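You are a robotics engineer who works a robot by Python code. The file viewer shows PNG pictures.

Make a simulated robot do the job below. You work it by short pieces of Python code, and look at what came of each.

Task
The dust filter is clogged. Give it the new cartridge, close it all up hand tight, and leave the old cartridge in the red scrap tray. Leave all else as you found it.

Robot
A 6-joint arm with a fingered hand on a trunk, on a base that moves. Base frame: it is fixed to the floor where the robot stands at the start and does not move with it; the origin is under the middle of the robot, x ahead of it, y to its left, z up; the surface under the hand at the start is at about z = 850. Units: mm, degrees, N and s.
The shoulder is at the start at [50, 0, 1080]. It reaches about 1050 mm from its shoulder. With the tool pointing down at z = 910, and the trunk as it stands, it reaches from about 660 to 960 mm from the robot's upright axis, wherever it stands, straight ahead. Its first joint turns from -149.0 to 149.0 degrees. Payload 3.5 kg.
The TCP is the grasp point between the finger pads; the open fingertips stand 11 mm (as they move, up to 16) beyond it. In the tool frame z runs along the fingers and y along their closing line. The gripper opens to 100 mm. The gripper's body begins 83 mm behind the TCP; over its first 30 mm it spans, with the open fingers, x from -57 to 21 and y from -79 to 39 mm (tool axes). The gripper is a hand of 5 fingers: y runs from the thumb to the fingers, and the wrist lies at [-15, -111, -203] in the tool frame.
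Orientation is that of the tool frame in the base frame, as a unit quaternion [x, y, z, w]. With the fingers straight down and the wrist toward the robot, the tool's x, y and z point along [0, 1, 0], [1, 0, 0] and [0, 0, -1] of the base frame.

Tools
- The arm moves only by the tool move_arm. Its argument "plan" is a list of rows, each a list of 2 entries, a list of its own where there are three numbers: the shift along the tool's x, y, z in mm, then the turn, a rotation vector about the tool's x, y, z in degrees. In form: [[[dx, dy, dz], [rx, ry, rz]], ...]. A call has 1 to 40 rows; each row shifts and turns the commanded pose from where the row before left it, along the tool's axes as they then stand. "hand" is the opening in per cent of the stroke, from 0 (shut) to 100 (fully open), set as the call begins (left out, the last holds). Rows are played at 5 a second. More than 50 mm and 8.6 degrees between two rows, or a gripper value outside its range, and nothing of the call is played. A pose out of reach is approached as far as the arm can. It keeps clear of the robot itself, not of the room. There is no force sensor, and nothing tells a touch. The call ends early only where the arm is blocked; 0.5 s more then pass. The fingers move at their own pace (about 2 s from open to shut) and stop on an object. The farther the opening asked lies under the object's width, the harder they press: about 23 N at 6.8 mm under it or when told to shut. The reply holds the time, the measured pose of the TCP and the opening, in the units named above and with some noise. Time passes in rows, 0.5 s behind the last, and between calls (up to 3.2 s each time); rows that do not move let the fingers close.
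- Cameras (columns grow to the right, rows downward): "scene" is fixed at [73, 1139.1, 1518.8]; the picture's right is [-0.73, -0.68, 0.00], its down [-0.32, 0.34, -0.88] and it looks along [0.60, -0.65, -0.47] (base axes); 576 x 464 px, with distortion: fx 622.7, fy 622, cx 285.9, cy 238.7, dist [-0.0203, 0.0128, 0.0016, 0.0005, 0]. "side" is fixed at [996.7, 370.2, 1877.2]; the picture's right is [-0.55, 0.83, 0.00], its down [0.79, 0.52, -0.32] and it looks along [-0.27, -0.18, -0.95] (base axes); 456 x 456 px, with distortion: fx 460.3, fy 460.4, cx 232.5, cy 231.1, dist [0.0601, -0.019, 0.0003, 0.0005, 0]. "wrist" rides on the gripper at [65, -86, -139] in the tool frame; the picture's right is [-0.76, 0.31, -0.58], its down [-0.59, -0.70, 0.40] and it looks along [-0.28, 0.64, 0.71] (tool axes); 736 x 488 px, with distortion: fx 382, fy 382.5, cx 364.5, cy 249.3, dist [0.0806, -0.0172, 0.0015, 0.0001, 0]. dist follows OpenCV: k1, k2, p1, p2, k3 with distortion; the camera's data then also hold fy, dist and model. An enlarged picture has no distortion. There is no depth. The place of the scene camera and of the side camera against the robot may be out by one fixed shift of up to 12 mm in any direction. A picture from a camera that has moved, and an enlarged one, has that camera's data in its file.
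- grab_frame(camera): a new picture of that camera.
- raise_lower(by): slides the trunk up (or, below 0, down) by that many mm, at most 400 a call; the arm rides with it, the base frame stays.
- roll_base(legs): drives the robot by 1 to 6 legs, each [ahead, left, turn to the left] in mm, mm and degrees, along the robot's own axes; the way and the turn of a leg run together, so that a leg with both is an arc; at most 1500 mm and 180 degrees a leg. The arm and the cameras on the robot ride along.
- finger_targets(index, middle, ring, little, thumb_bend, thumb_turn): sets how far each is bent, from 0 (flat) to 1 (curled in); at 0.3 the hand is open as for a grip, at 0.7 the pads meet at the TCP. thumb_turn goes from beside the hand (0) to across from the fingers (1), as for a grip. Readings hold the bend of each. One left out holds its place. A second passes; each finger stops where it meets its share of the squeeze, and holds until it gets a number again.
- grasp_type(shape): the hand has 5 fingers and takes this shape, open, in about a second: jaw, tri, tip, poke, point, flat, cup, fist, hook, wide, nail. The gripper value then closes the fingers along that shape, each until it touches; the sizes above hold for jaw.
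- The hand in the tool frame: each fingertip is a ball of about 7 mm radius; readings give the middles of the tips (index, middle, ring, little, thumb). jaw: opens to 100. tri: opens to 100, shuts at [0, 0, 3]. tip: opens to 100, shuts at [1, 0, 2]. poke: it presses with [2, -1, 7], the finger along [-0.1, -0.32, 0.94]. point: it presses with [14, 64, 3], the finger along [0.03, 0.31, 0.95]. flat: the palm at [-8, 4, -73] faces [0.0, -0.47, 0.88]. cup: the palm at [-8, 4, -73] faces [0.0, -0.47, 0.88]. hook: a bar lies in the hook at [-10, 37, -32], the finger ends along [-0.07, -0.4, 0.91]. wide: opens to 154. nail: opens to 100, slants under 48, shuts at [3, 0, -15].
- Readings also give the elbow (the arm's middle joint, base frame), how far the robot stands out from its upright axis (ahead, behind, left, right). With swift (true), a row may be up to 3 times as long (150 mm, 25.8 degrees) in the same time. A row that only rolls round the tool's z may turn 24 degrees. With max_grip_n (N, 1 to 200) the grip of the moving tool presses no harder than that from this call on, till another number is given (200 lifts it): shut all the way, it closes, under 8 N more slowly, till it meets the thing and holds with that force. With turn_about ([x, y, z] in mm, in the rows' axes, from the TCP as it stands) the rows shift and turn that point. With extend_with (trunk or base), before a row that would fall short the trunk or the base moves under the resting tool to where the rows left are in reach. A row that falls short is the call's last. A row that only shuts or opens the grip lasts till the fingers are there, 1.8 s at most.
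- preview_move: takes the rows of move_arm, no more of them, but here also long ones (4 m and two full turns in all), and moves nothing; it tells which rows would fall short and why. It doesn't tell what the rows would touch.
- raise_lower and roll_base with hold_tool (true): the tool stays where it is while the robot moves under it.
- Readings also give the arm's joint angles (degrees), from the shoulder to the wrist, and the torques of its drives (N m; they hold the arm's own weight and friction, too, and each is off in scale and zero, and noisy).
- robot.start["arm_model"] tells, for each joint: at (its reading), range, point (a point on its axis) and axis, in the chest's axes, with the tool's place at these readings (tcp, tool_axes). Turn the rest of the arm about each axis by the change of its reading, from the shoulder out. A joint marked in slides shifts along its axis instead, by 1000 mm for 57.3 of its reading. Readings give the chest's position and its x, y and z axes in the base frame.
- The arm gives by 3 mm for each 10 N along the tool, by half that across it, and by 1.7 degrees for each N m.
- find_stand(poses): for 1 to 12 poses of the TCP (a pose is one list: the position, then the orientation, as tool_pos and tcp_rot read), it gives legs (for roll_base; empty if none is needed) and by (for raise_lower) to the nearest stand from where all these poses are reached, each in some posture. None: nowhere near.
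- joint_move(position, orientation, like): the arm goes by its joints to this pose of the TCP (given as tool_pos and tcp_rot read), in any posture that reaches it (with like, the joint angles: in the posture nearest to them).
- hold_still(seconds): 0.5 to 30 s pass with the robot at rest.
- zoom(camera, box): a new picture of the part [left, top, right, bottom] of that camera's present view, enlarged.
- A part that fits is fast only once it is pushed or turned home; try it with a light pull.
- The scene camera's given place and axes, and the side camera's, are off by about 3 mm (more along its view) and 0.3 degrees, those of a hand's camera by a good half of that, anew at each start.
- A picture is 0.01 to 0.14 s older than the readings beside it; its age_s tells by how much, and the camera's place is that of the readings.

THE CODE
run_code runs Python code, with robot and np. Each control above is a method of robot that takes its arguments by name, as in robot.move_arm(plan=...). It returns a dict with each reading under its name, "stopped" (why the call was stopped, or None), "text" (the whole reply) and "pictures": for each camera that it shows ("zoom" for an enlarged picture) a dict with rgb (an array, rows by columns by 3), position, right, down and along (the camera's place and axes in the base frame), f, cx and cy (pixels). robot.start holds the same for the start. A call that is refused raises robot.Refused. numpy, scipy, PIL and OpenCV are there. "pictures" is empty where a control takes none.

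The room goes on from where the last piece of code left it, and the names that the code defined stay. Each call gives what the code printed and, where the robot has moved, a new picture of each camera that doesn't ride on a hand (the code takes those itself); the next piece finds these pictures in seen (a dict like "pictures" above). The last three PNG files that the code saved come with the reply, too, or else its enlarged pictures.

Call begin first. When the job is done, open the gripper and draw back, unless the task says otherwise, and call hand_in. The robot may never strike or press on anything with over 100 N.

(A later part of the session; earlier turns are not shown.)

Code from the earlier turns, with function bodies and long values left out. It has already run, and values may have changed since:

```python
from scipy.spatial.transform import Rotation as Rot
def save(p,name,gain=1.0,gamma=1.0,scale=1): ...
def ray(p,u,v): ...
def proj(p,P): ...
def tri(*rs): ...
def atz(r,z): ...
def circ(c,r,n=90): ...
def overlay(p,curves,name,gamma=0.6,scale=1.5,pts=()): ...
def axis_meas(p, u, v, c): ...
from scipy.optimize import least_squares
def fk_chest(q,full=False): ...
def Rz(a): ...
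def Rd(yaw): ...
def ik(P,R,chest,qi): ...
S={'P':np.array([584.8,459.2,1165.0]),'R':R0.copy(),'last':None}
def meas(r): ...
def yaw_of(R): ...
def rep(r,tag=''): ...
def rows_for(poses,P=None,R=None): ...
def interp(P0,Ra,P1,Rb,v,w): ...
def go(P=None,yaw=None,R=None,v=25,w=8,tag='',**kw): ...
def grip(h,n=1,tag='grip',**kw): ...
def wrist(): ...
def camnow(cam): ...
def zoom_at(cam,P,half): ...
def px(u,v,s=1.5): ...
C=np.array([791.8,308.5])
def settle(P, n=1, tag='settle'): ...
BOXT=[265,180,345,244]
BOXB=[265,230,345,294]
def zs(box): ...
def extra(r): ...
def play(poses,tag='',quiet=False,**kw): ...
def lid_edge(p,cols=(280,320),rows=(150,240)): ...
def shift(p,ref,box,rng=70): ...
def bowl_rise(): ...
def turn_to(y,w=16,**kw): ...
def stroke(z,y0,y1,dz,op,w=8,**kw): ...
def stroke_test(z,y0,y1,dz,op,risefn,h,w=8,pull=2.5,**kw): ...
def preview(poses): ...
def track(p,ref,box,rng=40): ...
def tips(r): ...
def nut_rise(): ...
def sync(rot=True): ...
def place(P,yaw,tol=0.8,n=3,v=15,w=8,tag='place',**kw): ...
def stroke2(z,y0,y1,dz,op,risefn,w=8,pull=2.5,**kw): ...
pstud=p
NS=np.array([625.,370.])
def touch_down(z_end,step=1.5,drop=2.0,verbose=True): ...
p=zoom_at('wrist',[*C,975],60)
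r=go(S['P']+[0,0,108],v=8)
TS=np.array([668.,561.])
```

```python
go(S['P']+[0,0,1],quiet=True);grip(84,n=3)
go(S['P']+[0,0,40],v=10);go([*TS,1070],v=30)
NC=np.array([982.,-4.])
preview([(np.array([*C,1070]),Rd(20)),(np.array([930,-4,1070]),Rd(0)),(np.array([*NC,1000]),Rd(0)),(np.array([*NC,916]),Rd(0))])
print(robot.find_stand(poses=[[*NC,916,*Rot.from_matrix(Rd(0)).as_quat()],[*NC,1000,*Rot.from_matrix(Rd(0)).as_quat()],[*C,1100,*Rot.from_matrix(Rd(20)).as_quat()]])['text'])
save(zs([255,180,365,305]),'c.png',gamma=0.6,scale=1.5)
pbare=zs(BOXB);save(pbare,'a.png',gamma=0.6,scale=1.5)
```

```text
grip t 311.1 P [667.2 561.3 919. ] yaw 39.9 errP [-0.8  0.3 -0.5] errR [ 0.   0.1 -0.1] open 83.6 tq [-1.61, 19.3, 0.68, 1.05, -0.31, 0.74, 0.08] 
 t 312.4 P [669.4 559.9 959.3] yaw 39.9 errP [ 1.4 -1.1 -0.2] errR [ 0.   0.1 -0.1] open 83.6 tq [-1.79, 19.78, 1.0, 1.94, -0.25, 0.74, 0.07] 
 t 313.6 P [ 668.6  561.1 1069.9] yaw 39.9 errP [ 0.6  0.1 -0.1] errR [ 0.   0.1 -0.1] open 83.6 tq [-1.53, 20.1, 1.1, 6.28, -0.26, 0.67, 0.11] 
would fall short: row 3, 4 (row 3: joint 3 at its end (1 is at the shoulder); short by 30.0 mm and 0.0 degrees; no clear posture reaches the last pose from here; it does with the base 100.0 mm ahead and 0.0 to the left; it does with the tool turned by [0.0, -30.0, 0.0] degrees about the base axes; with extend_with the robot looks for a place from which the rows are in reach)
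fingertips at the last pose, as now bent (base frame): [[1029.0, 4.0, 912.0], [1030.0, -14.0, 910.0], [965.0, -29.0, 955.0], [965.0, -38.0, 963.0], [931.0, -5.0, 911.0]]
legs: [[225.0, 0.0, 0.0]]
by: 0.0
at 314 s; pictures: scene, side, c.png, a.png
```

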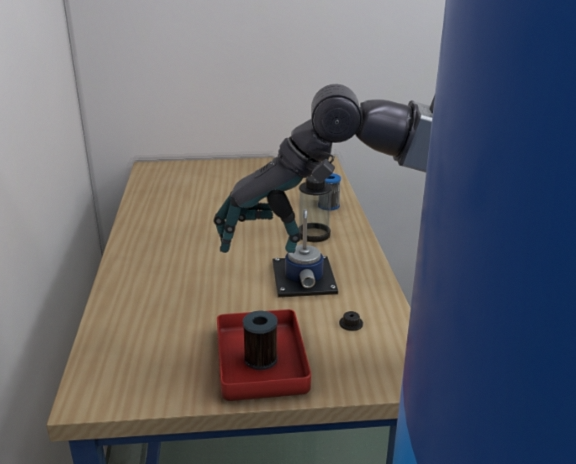

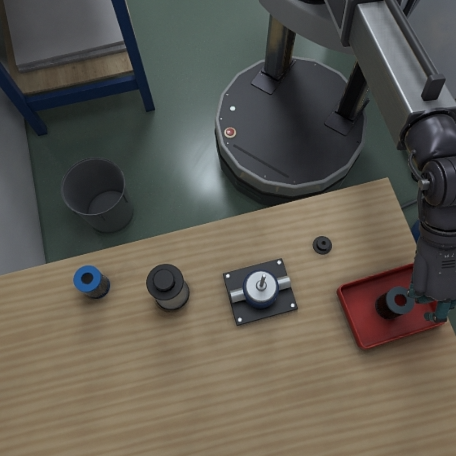

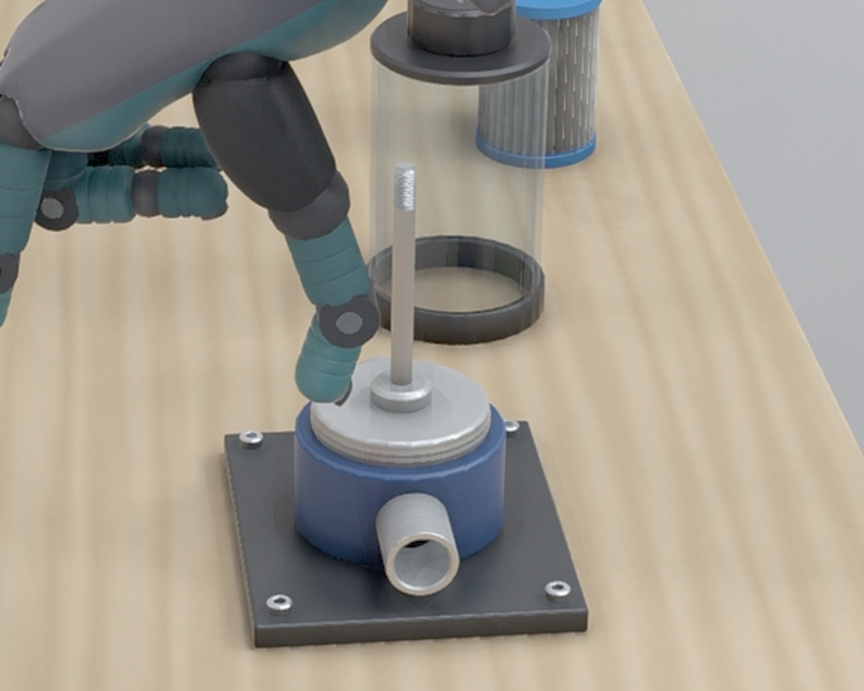

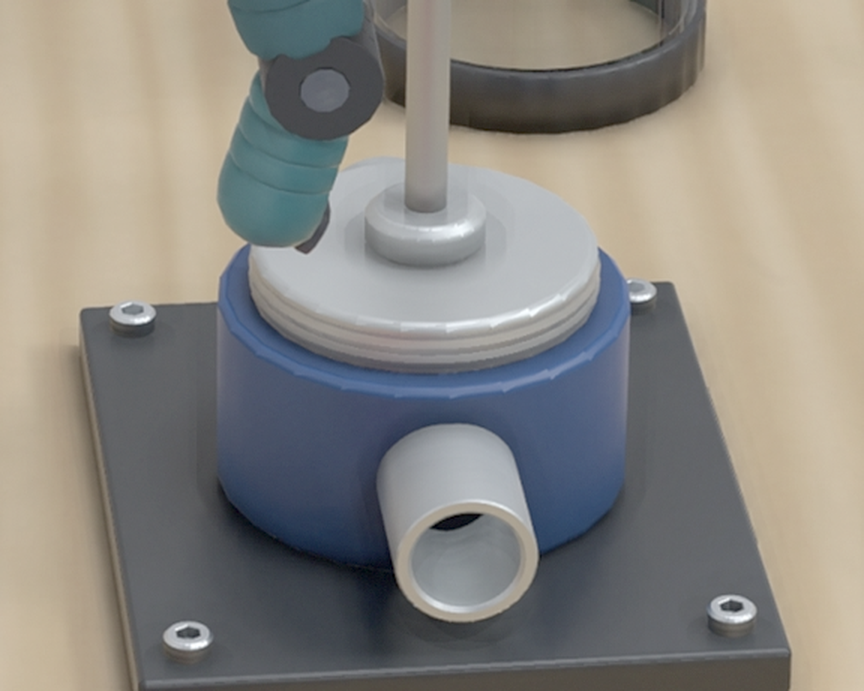

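```python
go([*C,1100],yaw=15,v=30)
r=robot.roll_base(legs=[[65,-45,0]]);print(r['text'])
sync()
preview([(np.array([*NC,1060]),Rd(0)),(np.array([*NC,916]),Rd(0))])
```

```text
t 316.1 P [ 791.   308.7 1098.6] yaw 15.1 errP [-0.8  0.2 -1.4] errR [ 0.  -0.2  0.1] open 83.6 tq [-1.98, 17.95, 0.86, 7.68, -0.47, 0.78, 0.09] 
clock: 317.5
tool_pos: [856.6, 262.8, 1100.0]
tcp_rot: [0.608, 0.794, 0.0, 0.001]
opening: 83.6
shape: tri
bend: [0.37, 0.37, 0.93, 0.96, 0.36, 0.98]
fingertips: [[8.5, 48.0, 1.7], [-8.9, 48.7, 3.6], [-24.1, -16.2, -40.8], [-32.9, -16.1, -48.6], [0.3, -49.6, 3.3]]
joint angles: [-22.4, 107.8, 0.0, 14.1, -4.7, -71.0, 7.3]
joint torques: [-2.48, 18.73, 0.67, 7.84, -0.41, 0.79, 0.16]
elbow: [663.5, 182.1, 1271.0]
trunk travel left (down, up): [-575.0, 135.0]
robot x, y, heading: [69.1, -44.9, 0.1]
stands out: [864.0, 336.0, 364.0, 310.0]
chest position: [65.6, -44.7, 1080.1]
chest axes: [[1.0, -0.0001, 0.0002], [0.0001, 1.0, -0.0011], [-0.0002, 0.0011, 1.0]]
every row is in reach
fingertips at the last pose, as now bent (base frame): [[1031.0, 4.0, 913.0], [1032.0, -14.0, 911.0], [967.0, -29.0, 956.0], [967.0, -38.0, 964.0], [933.0, -5.0, 912.0]]
at 318 s; pictures: scene, side
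```

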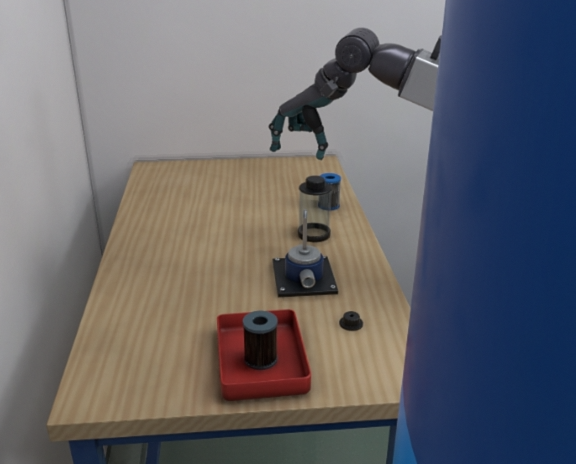

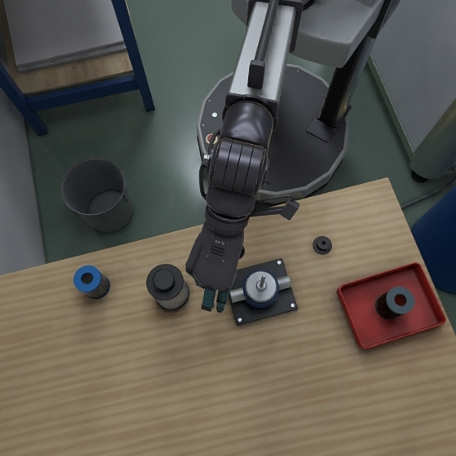

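```python
place([*C,1075],25)
p=zoom_at('wrist',[*C,970],70)
overlay(p,[circ([*C,1004],3),circ([*C,915],11),circ([*C,908.5],32)],'a.png')
go([*NC,1075],yaw=0,v=30)
V=[]
for y,nm in ((20,'b'),(-15,'c')):
    go([*NC,1000],yaw=y);robot.hold_still(seconds=0.5)
    p=zoom_at('wrist',[*NC,910],55);V.append(p)
    overlay(p,[circ([*NC,929.3],28),circ([*NC,929.3],12.7),circ([*NC,849.3],28)],nm+'.png')
```

```text
place t 320.2 P [ 792.1  308.2 1075.4] yaw 25.2 errP [ 0.3 -0.3  0.4] errR [0.2 0.  0.2] open 83.6 tq [-1.6, 17.16, 0.8, 7.16, -0.2, 0.88, 0.01] 
 t 323.2 P [ 983.6   -4.2 1073.8] yaw 0.5 errP [ 1.6 -0.2 -1.2] errR [0.5 0.5 0.5] open 83.6 tq [-2.11, 20.97, 1.05, 6.06, -0.38, 0.86, 0.13] 
 t 324.2 P [984.1  -3.6 999.2] yaw 20.7 errP [ 2.1  0.4 -0.8] errR [ 0.1 -0.1  0.7] open 83.6 tq [-1.39, 21.02, 0.67, 3.24, 0.08, 0.58, 0.16] 
 t 326.1 P [985.3  -5.2 998.4] yaw -14.5 errP [ 3.3 -1.2 -1.6] errR [ 0.3 -0.2  0.5] open 83.6 tq [-2.1, 20.19, 0.68, 3.0, -0.56, 0.63, 0.05]
at 327 s; pictures: scene, side, a.png, b.png, c.png
```

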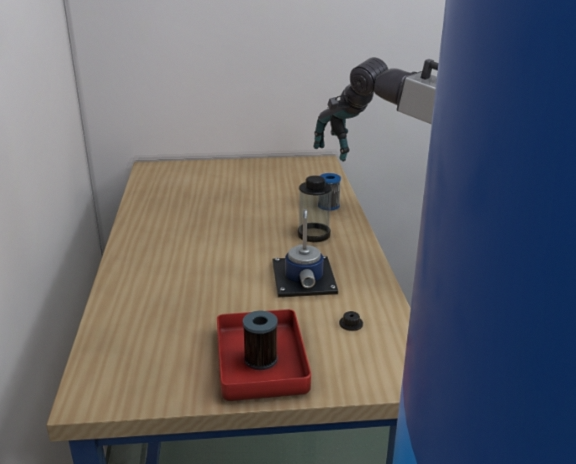

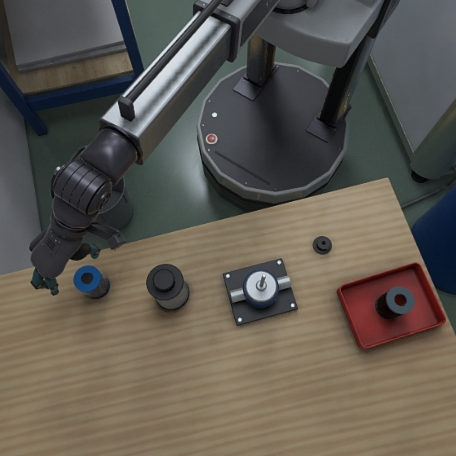

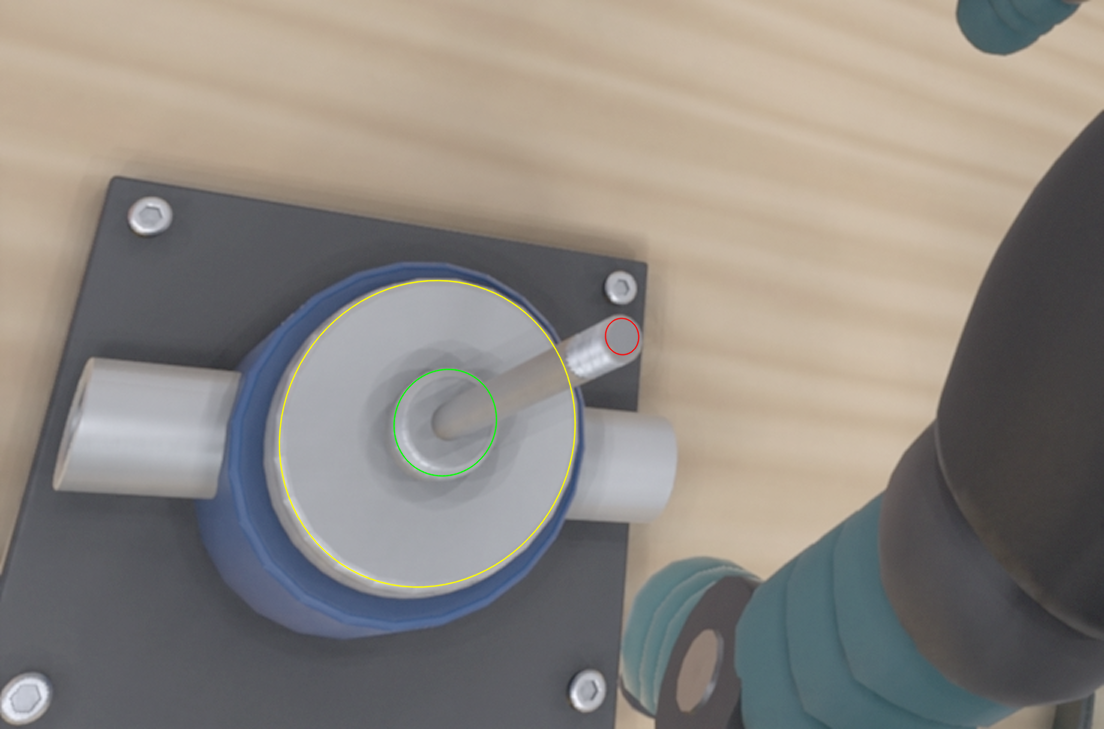

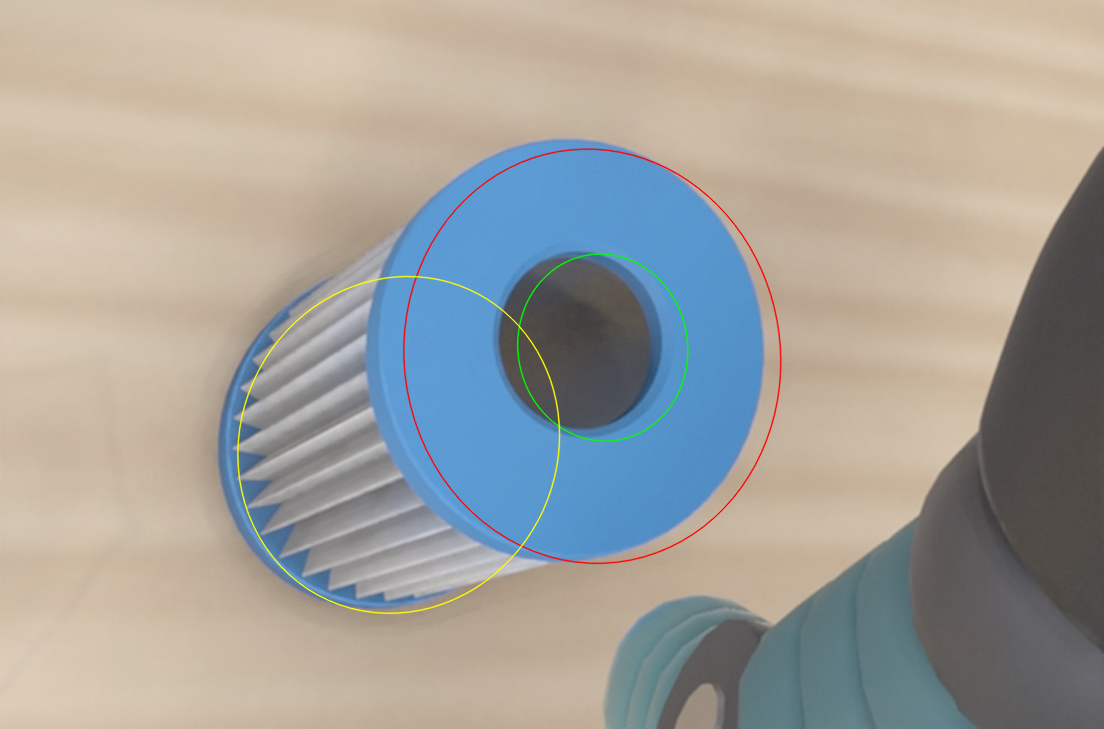

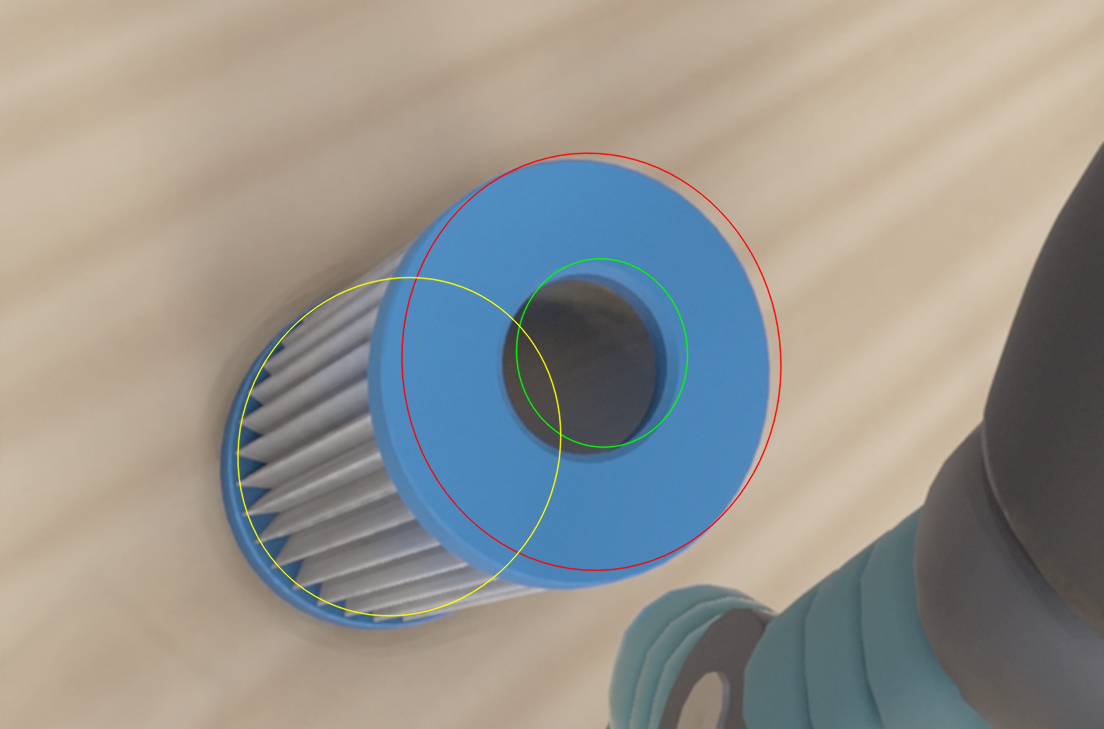

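```python
a=atz(ray(V[0],*px(583,341)),929.3);b=atz(ray(V[1],*px(590,367)),929.3);print(a,b)
NC=((a+b)/2)[:2]
# the grip closes about 2 mm toward the thumb, so stand 2 mm further out
G=NC+2.0*np.array([1,0])
place([*G,950],0)
place([*G,918.5],0,v=8)
save(zoom_at('scene',[*NC,910],70),'a.png',gamma=0.6,scale=1.5)
r=grip(0,n=4,max_grip_n=12);tips(r)
p=zoom_at('wrist',[*NC,905],60);overlay(p,[circ([*NC,929.3],28),circ([*NC,849.3],28)],'b.png')
```

```text
[979.85  -1.51 929.3 ] [979.29  -2.5  929.3 ]
place t 328.6 P [981.9  -1.6 950.3] yaw -0.2 errP [0.33 0.41 0.3 ] errR [ 0.3  0.2 -0.2] open 83.6 tq [-1.41, 20.64, 0.87, 1.2, -0.33, 0.79, 0.07] 
place t 331.6 P [980.4  -2.3 919. ] yaw -0.2 errP [-1.17 -0.29  0.5 ] errR [ 0.3  0.2 -0.2] open 83.6 tq [-1.98, 20.36, 0.59, 0.41, -0.34, 0.87, 0.13] 
grip t 334.5 P [980.5  -2.3 919.1] yaw -0.2 errP [-1.07 -0.29  0.6 ] errR [ 0.3  0.2 -0.2] open 45.2 tq [-1.7, 20.09, 0.72, 0.1, -0.31, 0.75, 0.14] 
   tips [8.7, 29.7, 3.4] [-9.1, 28.2, 3.6] [-0.1, -33.5, 3.6]
at 334 s; pictures: scene, side, a.png, b.png
```

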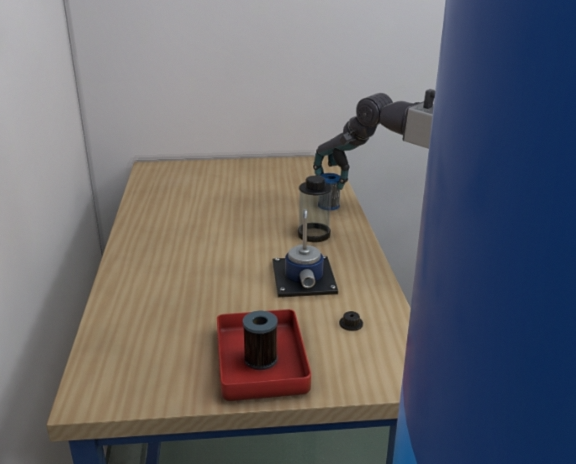

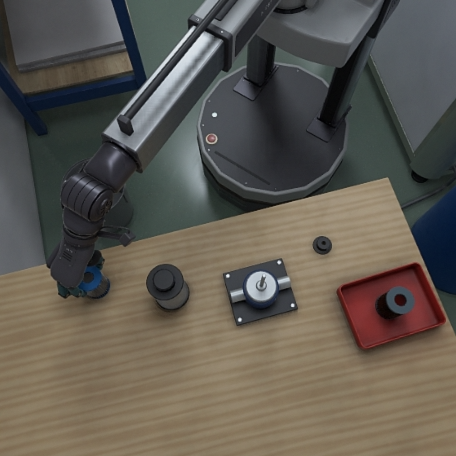

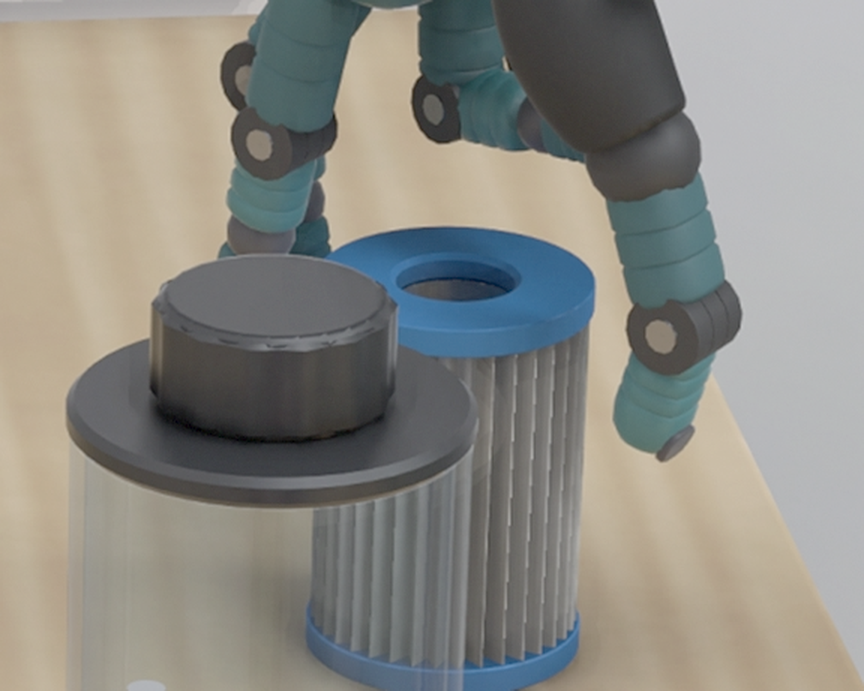

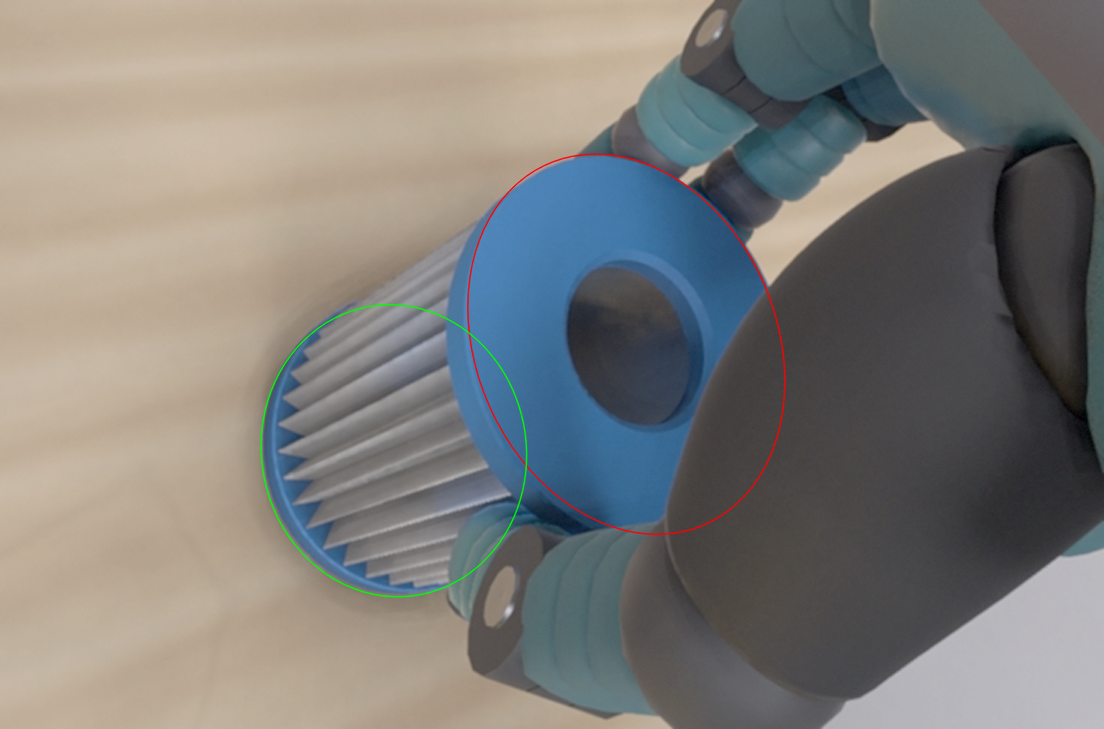

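```python
go(S['P']+[0,0,20],v=6);go(S['P']+[0,0,170],v=25)
YW=30;ey=np.array([np.cos(np.radians(YW)),np.sin(np.radians(YW))])
go([*(C+1.5*ey),S['P'][2]],yaw=YW,v=20)
r=place([*(C+1.5*ey),1085],YW,v=8);tips(r)
# the scene camera's own estimate of the axis (lateral bias removed)
CS=np.array([789.5,307.3])+1.7*np.array([-0.7339,-0.6793])*0
o,d=ray(pstud,*px(433,321));print('stud top in scene',axis_meas(pstud,*px(433,321),C), axis_meas(pbare,*px(426,212),C))
p=zs([260,150,350,240]);pc=p
zb=meas(r)[0][2]-69.8
overlay(p,[circ([*C,zb],28),circ([*C,zb+80],28),circ([*C,1004],3)],'a.png')
p=zoom_at('wrist',[*C,1040],70);overlay(p,[circ([*C,zb],28),circ([*C,zb+80],28),circ([*C,908.5],32)],'b.png')
```

```text
t 335.7 P [979.7  -1.6 936.4] yaw -0.2 errP [-1.87  0.41 -2.1 ] errR [ 0.3  0.2 -0.2] open 45.2 tq [-1.89, 20.91, 0.72, 1.67, -0.26, 0.86, 0.12] 
 t 337.6 P [ 979.5   -0.8 1107.9] yaw -0.2 errP [-2.07  1.21 -0.6 ] errR [ 0.3  0.2 -0.2] open 45.1 tq [-1.67, 21.35, 0.81, 7.53, -0.28, 0.82, 0.1] 
 t 341.9 P [ 791.9  308.2 1109. ] yaw 29.8 errP [-1.2  -1.05  0.5 ] errR [ 0.4  0.  -0.2] open 45.1 tq [-1.26, 17.45, 1.03, 8.85, -0.11, 0.74, 0.11] 
place t 343.4 P [ 793.2  309.3 1085.7] yaw 29.7 errP [0.1  0.05 0.7 ] errR [-0.1 -0.2 -0.3] open 45.1 tq [-1.82, 17.36, 0.69, 7.85, -0.27, 0.9, 0.1] 
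   tips [7.7, 29.5, 3.5] [-9.1, 28.2, 3.6] [0.1, -34.5, 2.2]
stud top in scene (np.float64(1003.1632892519642), array(0.66)) (np.float64(914.5511384059685), array(0.63))
at 343 s; pictures: scene, side, a.png, b.png
```

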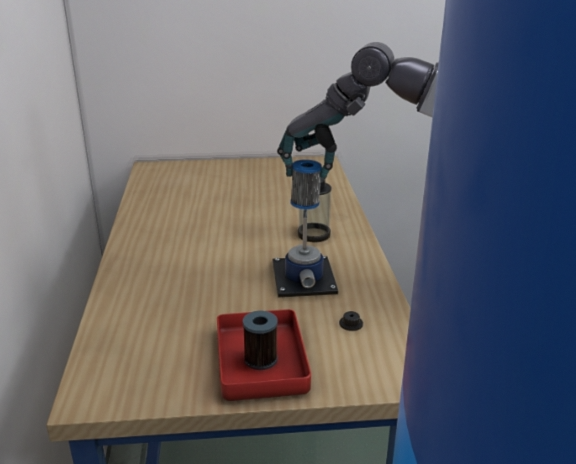

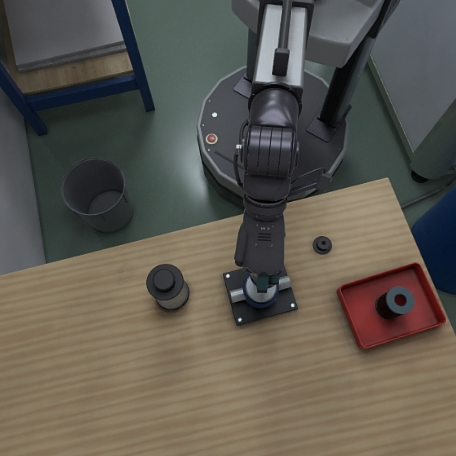

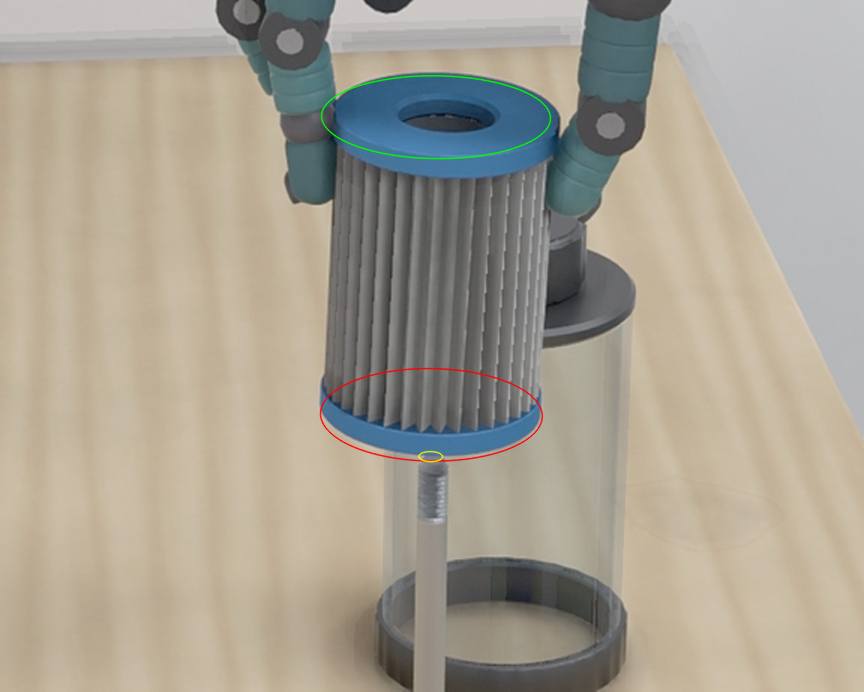

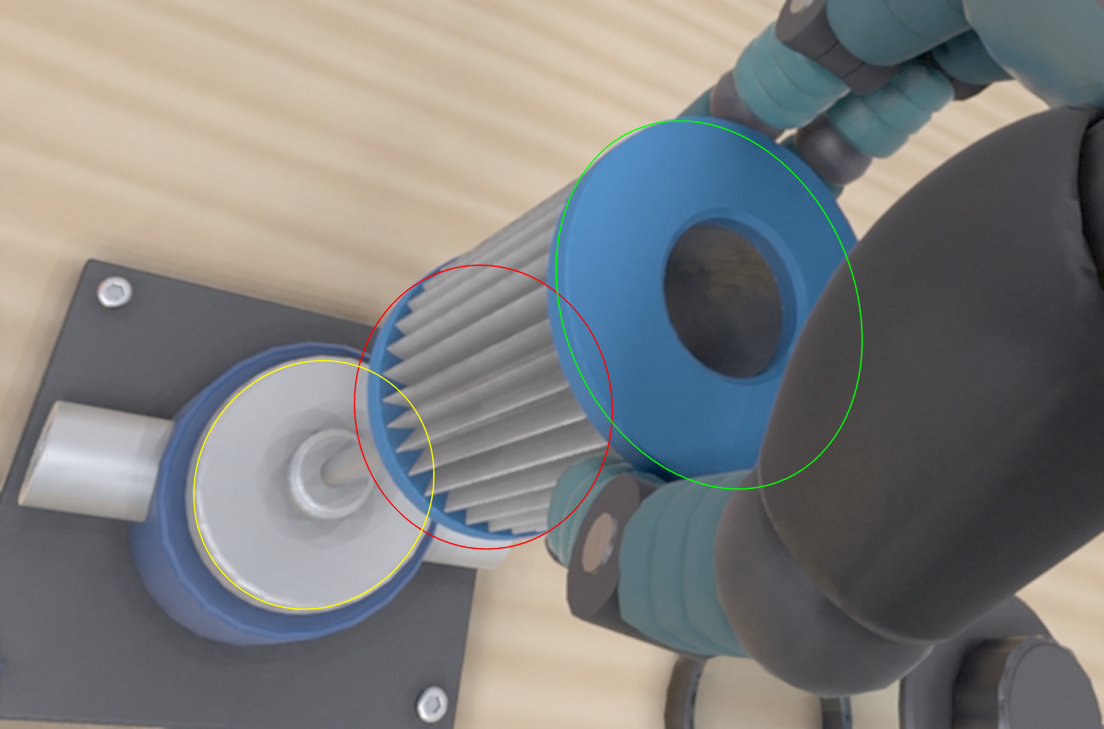

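```python
pw=p
def fixscene(p):
    q=dict(p);q['position']=np.array(p['position'])-0.65*np.array(p['right'])+np.array([0,0,0.6]);return q
print(axis_meas(fixscene(pstud),*px(433,321),C))
def body_circ(x,h,r,n=360):
    R=Rot.from_rotvec(np.radians([x[3],x[4],0])).as_matrix()
    return circ([0,0,h],r,n)@R.T+x[:3]
def fit(obs,x0):
    def f(x):
        e=[]
        for p,h,r,pts in obs:
            q=proj(p,body_circ(x,h,r,720));s=((np.array(x[:3])-p['position'])@p['along'])/p['f']
            for u,v in pts:
                uv=np.array(px(u,v));d=np.linalg.norm(q[:-1]-uv,axis=1);i=d.argmin()
                t=q[(i+1)%720]-q[i-1 if i else 719];t/=np.linalg.norm(t);w_=uv-q[i]
                e.append((t[0]*w_[1]-t[1]*w_[0])*s)
        return np.array(e)
    s=least_squares(f,x0,diff_step=None,x_scale=1.0);print('fit',s.x,'rms',np.sqrt(np.mean(s.fun**2)).round(2));return s.x
ps=fixscene(pc)
obs=[(pw,0,28,[(367,385),(376,430),(400,480),(440,517),(490,537),(385,318)]),
     (pw,80,28,[(700,116),(760,131),(810,168),(850,228)]),
     (pw,80,12.8,[(720,207),(808,315),(748,384),(780,240)]),
     (ps,0,28,[(321,403),(360,442),(430,455),(500,444),(540,412)]),
     (ps,80,28,[(334,112),(445,72),(559,120),(380,79),(515,84)])]
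x=fit(obs,np.array([*C,zb,0,0]))
overlay(pw,[body_circ(x,0,28),body_circ(x,80,28),body_circ(x,80,12.8)],'b.png')
overlay(ps,[body_circ(x,0,28),body_circ(x,80,28),body_circ(x,80,12.8)],'a.png')
Pm,Rm=meas(S['last'])
Rb=Rot.from_rotvec(np.radians([x[3],x[4],0])).as_matrix()
held_p=Rm.T@(x[:3]-Pm);held_R=Rm.T@Rb;print(held_p)
```

```text
(np.float64(1003.7529121923976), array(0.01))
fit [ 794.23  309.14 1018.05    1.48   -1.24] rms 0.9
[-0.42  0.68 67.66]
at 343 s; pictures: b.png, a.png
```

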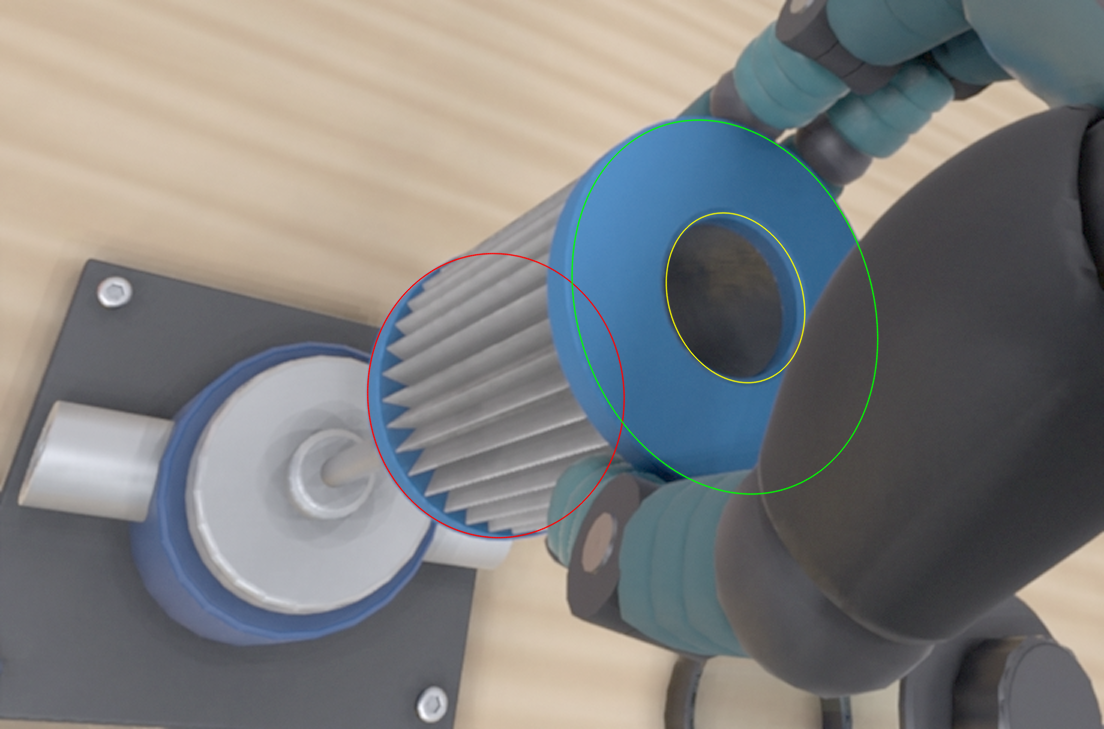

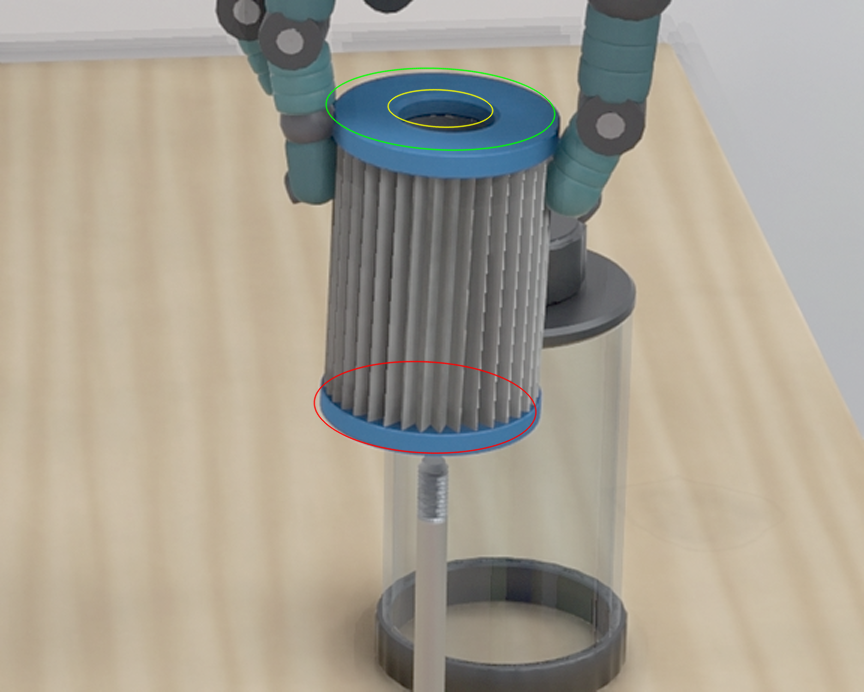

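```python
Rt=Rb.T@Rm
def place_R(P,R,tol=0.7,n=3,v=10,tag='place'):
    P=np.array(P,float);r=go(P,R=R,v=v,quiet=True)
    for i in range(n):
        Pm,Rm_=meas(r)
        if np.abs(Pm-P).max()<tol and np.degrees(Rot.from_matrix(Rm_@R.T).magnitude())<0.45: break
        S['P'],S['R']=Pm,Rm_;r=go(P,R=R,quiet=True)
    rep(r,tag);return r
hp=held_p+np.array([0,-0.7,0])
def tcp_for(B): return np.array(B,float)-Rt@hp
place_R(tcp_for([*C,1012]),Rt)
go(tcp_for([*C,990]),v=4)
go(tcp_for([*C,930]),v=8)
r=place_R(tcp_for([*C,919]),Rt,v=4);tips(r)
ps=fixscene(zs(BOXB));overlay(ps,[circ([*C,919],28),circ([*C,908.5],32)],'a.png')
pw=zoom_at('wrist',[*C,930],55);overlay(pw,[circ([*C,919],28),circ([*C,908.5],32)],'b.png')
```

```text
place t 345.9 P [ 792.   311.5 1081.2] yaw 29.7 errP [-0.84  0.74  1.59] errR [ 0.1 -0.  -0. ] open 44.8 tq [-1.89, 18.36, 1.0, 7.46, -0.32, 0.73, 0.11] 
 t 347.3 P [ 790.5  310.5 1056.8] yaw 29.7 errP [-2.34 -0.26 -0.81] errR [ 0.   0.1 -0. ] open 44.8 tq [-1.72, 18.65, 0.86, 7.28, -0.18, 0.83, 0.13] 
 t 349.3 P [791.6 312.9 998. ] yaw 29.9 errP [-1.24  2.14  0.39] errR [ 0.1 -0.   0.2] open 44.8 tq [-1.67, 18.11, 1.05, 4.6, -0.26, 0.87, 0.07] 
place t 351.0 P [793.  310.3 986.8] yaw 29.3 errP [ 0.16 -0.46  0.19] errR [-0.   0.  -0.4] open 44.8 tq [-2.26, 17.7, 0.7, 4.08, -0.31, 0.83, 0.09] 
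   tips [7.8, 29.5, 4.0] [-9.1, 28.2, 3.6] [0.0, -33.9, 2.8]
at 351 s; pictures: scene, side, a.png, b.png
```

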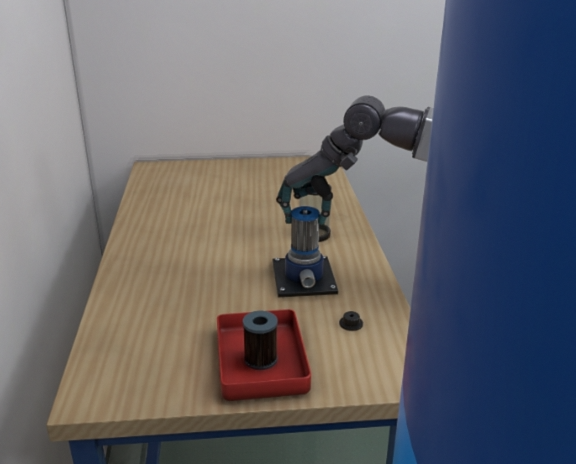

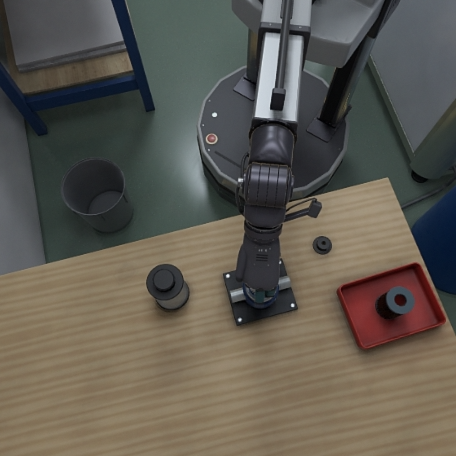

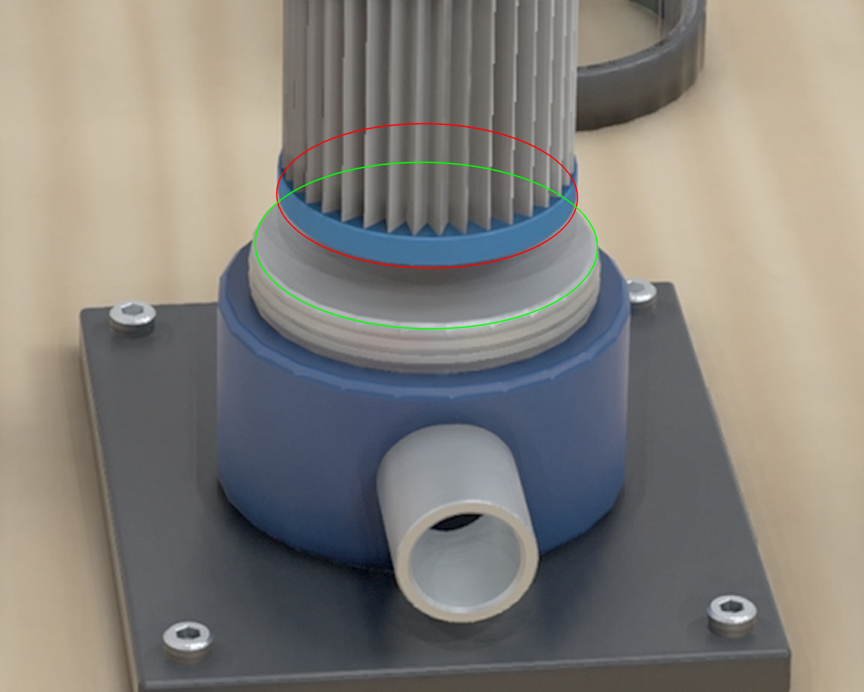

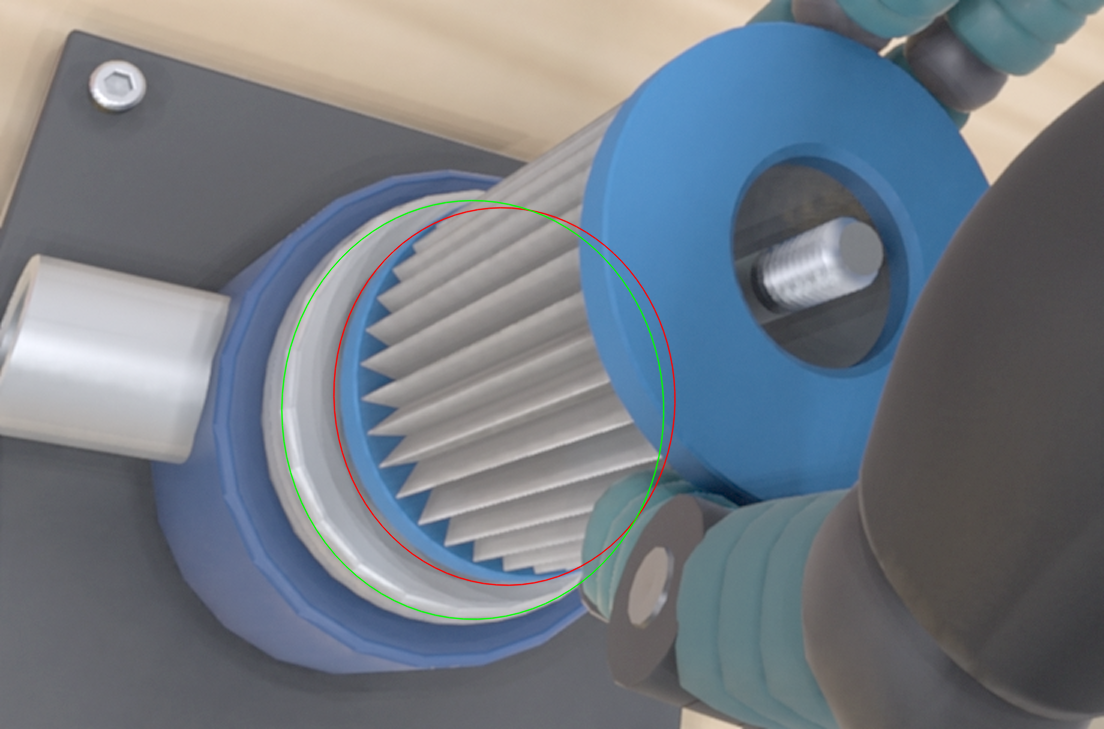

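```python
print(touch_down(972,step=1.5,drop=2.2))
ps=fixscene(zs(BOXB));overlay(ps,[circ([*C,908.5],28)],'a.png')
pt=zs(BOXT);save(pt,'b.png',gamma=0.55,scale=1.5)
```

```text
base tq 18.310000000000002
 t 352.5 P [793.5 310.7 985.8] yaw 29.3 errP [ 0.66 -0.06  0.69] errR [-0.   0.  -0.4] open 44.8 tq [-2.1, 18.0, 0.82, 3.88, -0.3, 0.82, 0.08] 
 t 353.0 P [794.1 309.7 984.5] yaw 29.3 errP [ 1.26 -1.06  0.89] errR [-0.   0.  -0.4] open 44.8 tq [-2.11, 17.99, 0.91, 3.5, -0.26, 0.84, 0.15] 
 t 353.6 P [794.2 310.5 983. ] yaw 29.3 errP [ 1.36 -0.26  0.89] errR [-0.   0.  -0.4] open 44.8 tq [-2.06, 17.66, 0.51, 3.89, -0.29, 0.81, 0.1] 
 t 354.1 P [793.3 309.8 981.8] yaw 29.3 errP [ 0.46 -0.96  1.19] errR [-0.   0.  -0.4] open 44.8 tq [-1.64, 18.32, 0.42, 3.0, -0.26, 0.81, 0.08] 
 t 354.6 P [793.3 309.4 978.2] yaw 29.3 errP [ 0.46 -1.36 -0.91] errR [-0.   0.  -0.4] open 44.8 tq [-2.12, 17.82, 0.79, 3.24, -0.27, 0.84, 0.12] 
 t 355.0 P [793.4 310.  979.4] yaw 29.3 errP [ 0.56 -0.76  1.79] errR [-0.1  0.2 -0.4] open 44.8 tq [-1.58, 18.18, 0.63, 4.07, -0.25, 0.84, 0.06] 
 t 355.6 P [794.4 309.6 977.1] yaw 29.3 errP [ 1.56 -1.16  0.99] errR [ 0.  -0.1 -0.4] open 44.8 tq [-1.38, 17.95, 0.88, 3.6, -0.3, 0.61, 0.11] 
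 t 356.0 P [794.4 309.6 977. ] yaw 29.3 errP [ 1.56 -1.16  2.39] errR [ 0.  -0.1 -0.4] open 44.6 tq [-2.22, 15.26, 0.57, 3.54, -0.26, 0.61, 0.14] 
True
at 356 s; pictures: scene, side, a.png, b.png
```

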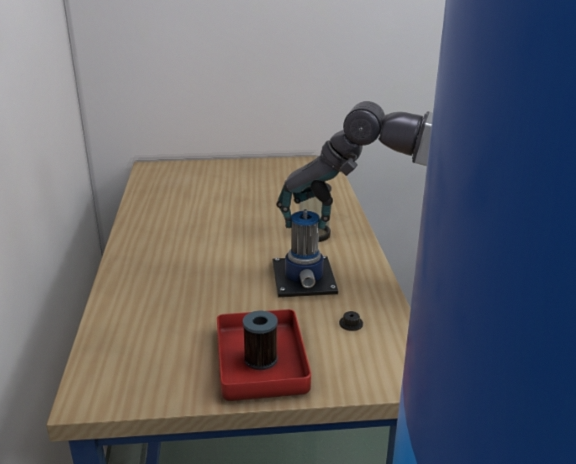

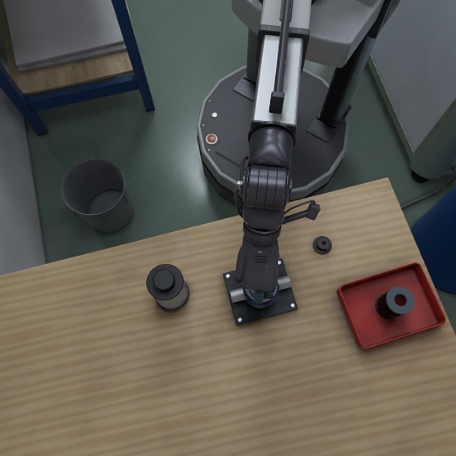

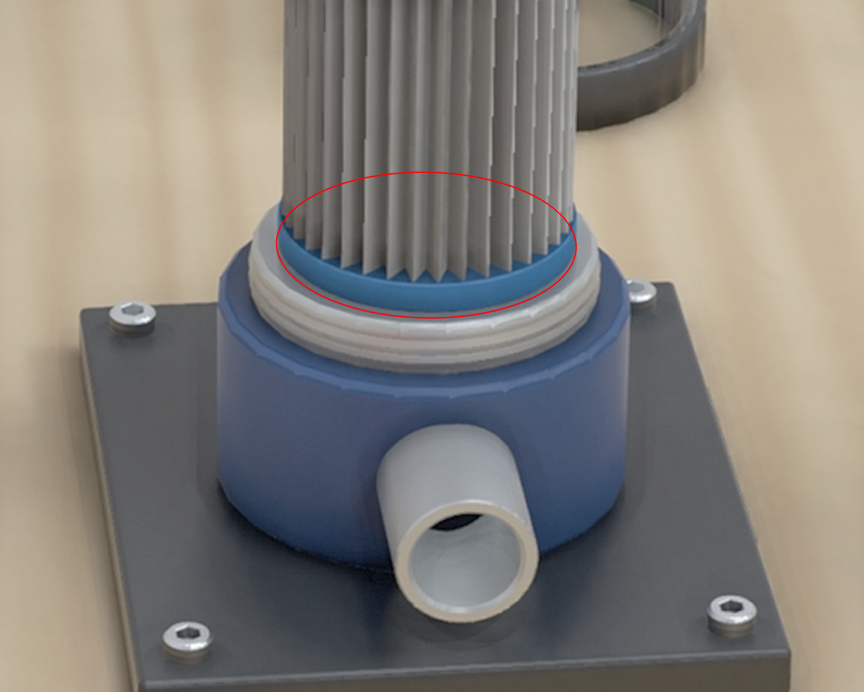

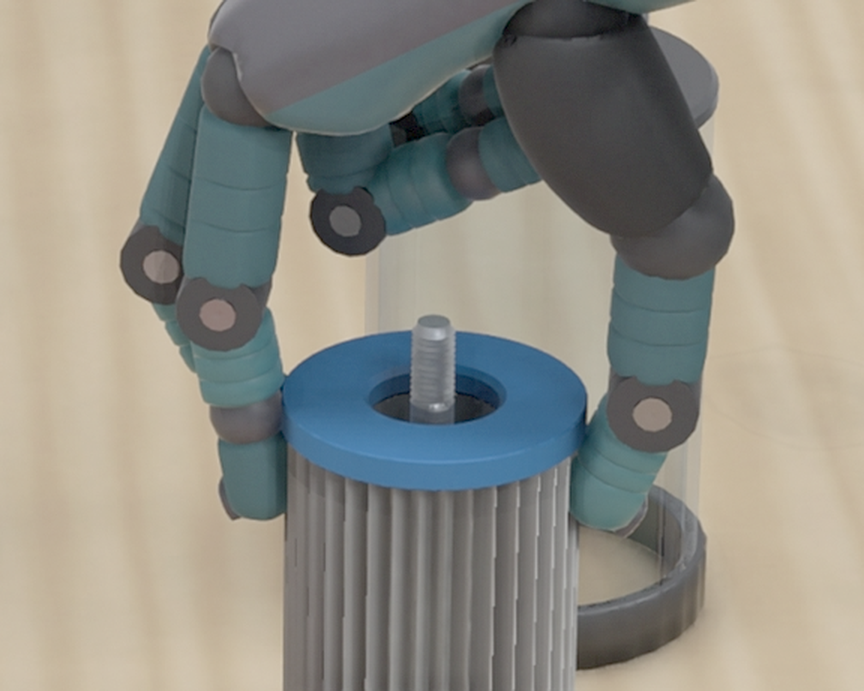

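```python
go(S['P']+[0,0,1.5],quiet=True);grip(84,n=3)
go(S['P']+[0,0,65],v=10)
pnew=zs(BOXT);save(pnew,'a.png',gamma=0.55,scale=1.5)
sync()
NP=np.array([622.5,369.])
preview([(np.array([*NP,1040]),Rd(36)),(np.array([*NP,864]),Rd(36))])
go([*NP,1042],yaw=36,hand=56)
go([*NP,925]);robot.hold_still(seconds=0.5)
pw=zoom_at('wrist',[*NP,860],40);overlay(pw,[circ([*NP,868.3],15),circ([*NP,868.3],4.8),circ([*NP,853],22)],'b.png')
```

```text
grip t 358.4 P [794.5 309.9 976.7] yaw 29.3 errP [ 1.66 -0.86  0.59] errR [ 0.  -0.1 -0.4] open 84.8 tq [-1.66, 17.97, 0.73, 3.38, -0.26, 0.71, 0.1] 
 t 360.3 P [ 792.1  311.4 1040.3] yaw 29.3 errP [-0.74  0.64 -0.81] errR [ 0.  -0.1 -0.4] open 84.8 tq [-2.19, 17.65, 0.61, 5.76, -0.22, 0.77, 0.11] 
every row is in reach
fingertips at the last pose, as now bent (base frame): [[659.0, 402.0, 864.0], [669.0, 389.0, 862.0], [624.0, 338.0, 907.0], [630.0, 331.0, 915.0], [583.0, 337.0, 863.0]]
 t 363.4 P [ 624.8  366.7 1043.5] yaw 36.0 errP [ 2.3 -2.3  1.5] errR [ 0.2 -0.2 -0. ] open 58.3 tq [-1.45, 14.42, 0.84, 7.01, -0.29, 0.76, 0.1] 
 t 364.9 P [621.5 366.6 924.9] yaw 36.0 errP [-1.  -2.4 -0.1] errR [ 0.2 -0.2 -0. ] open 58.3 tq [-0.89, 14.81, 0.99, 1.67, -0.21, 0.84, 0.05]
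at 365 s; pictures: scene, side, a.png, b.png
```

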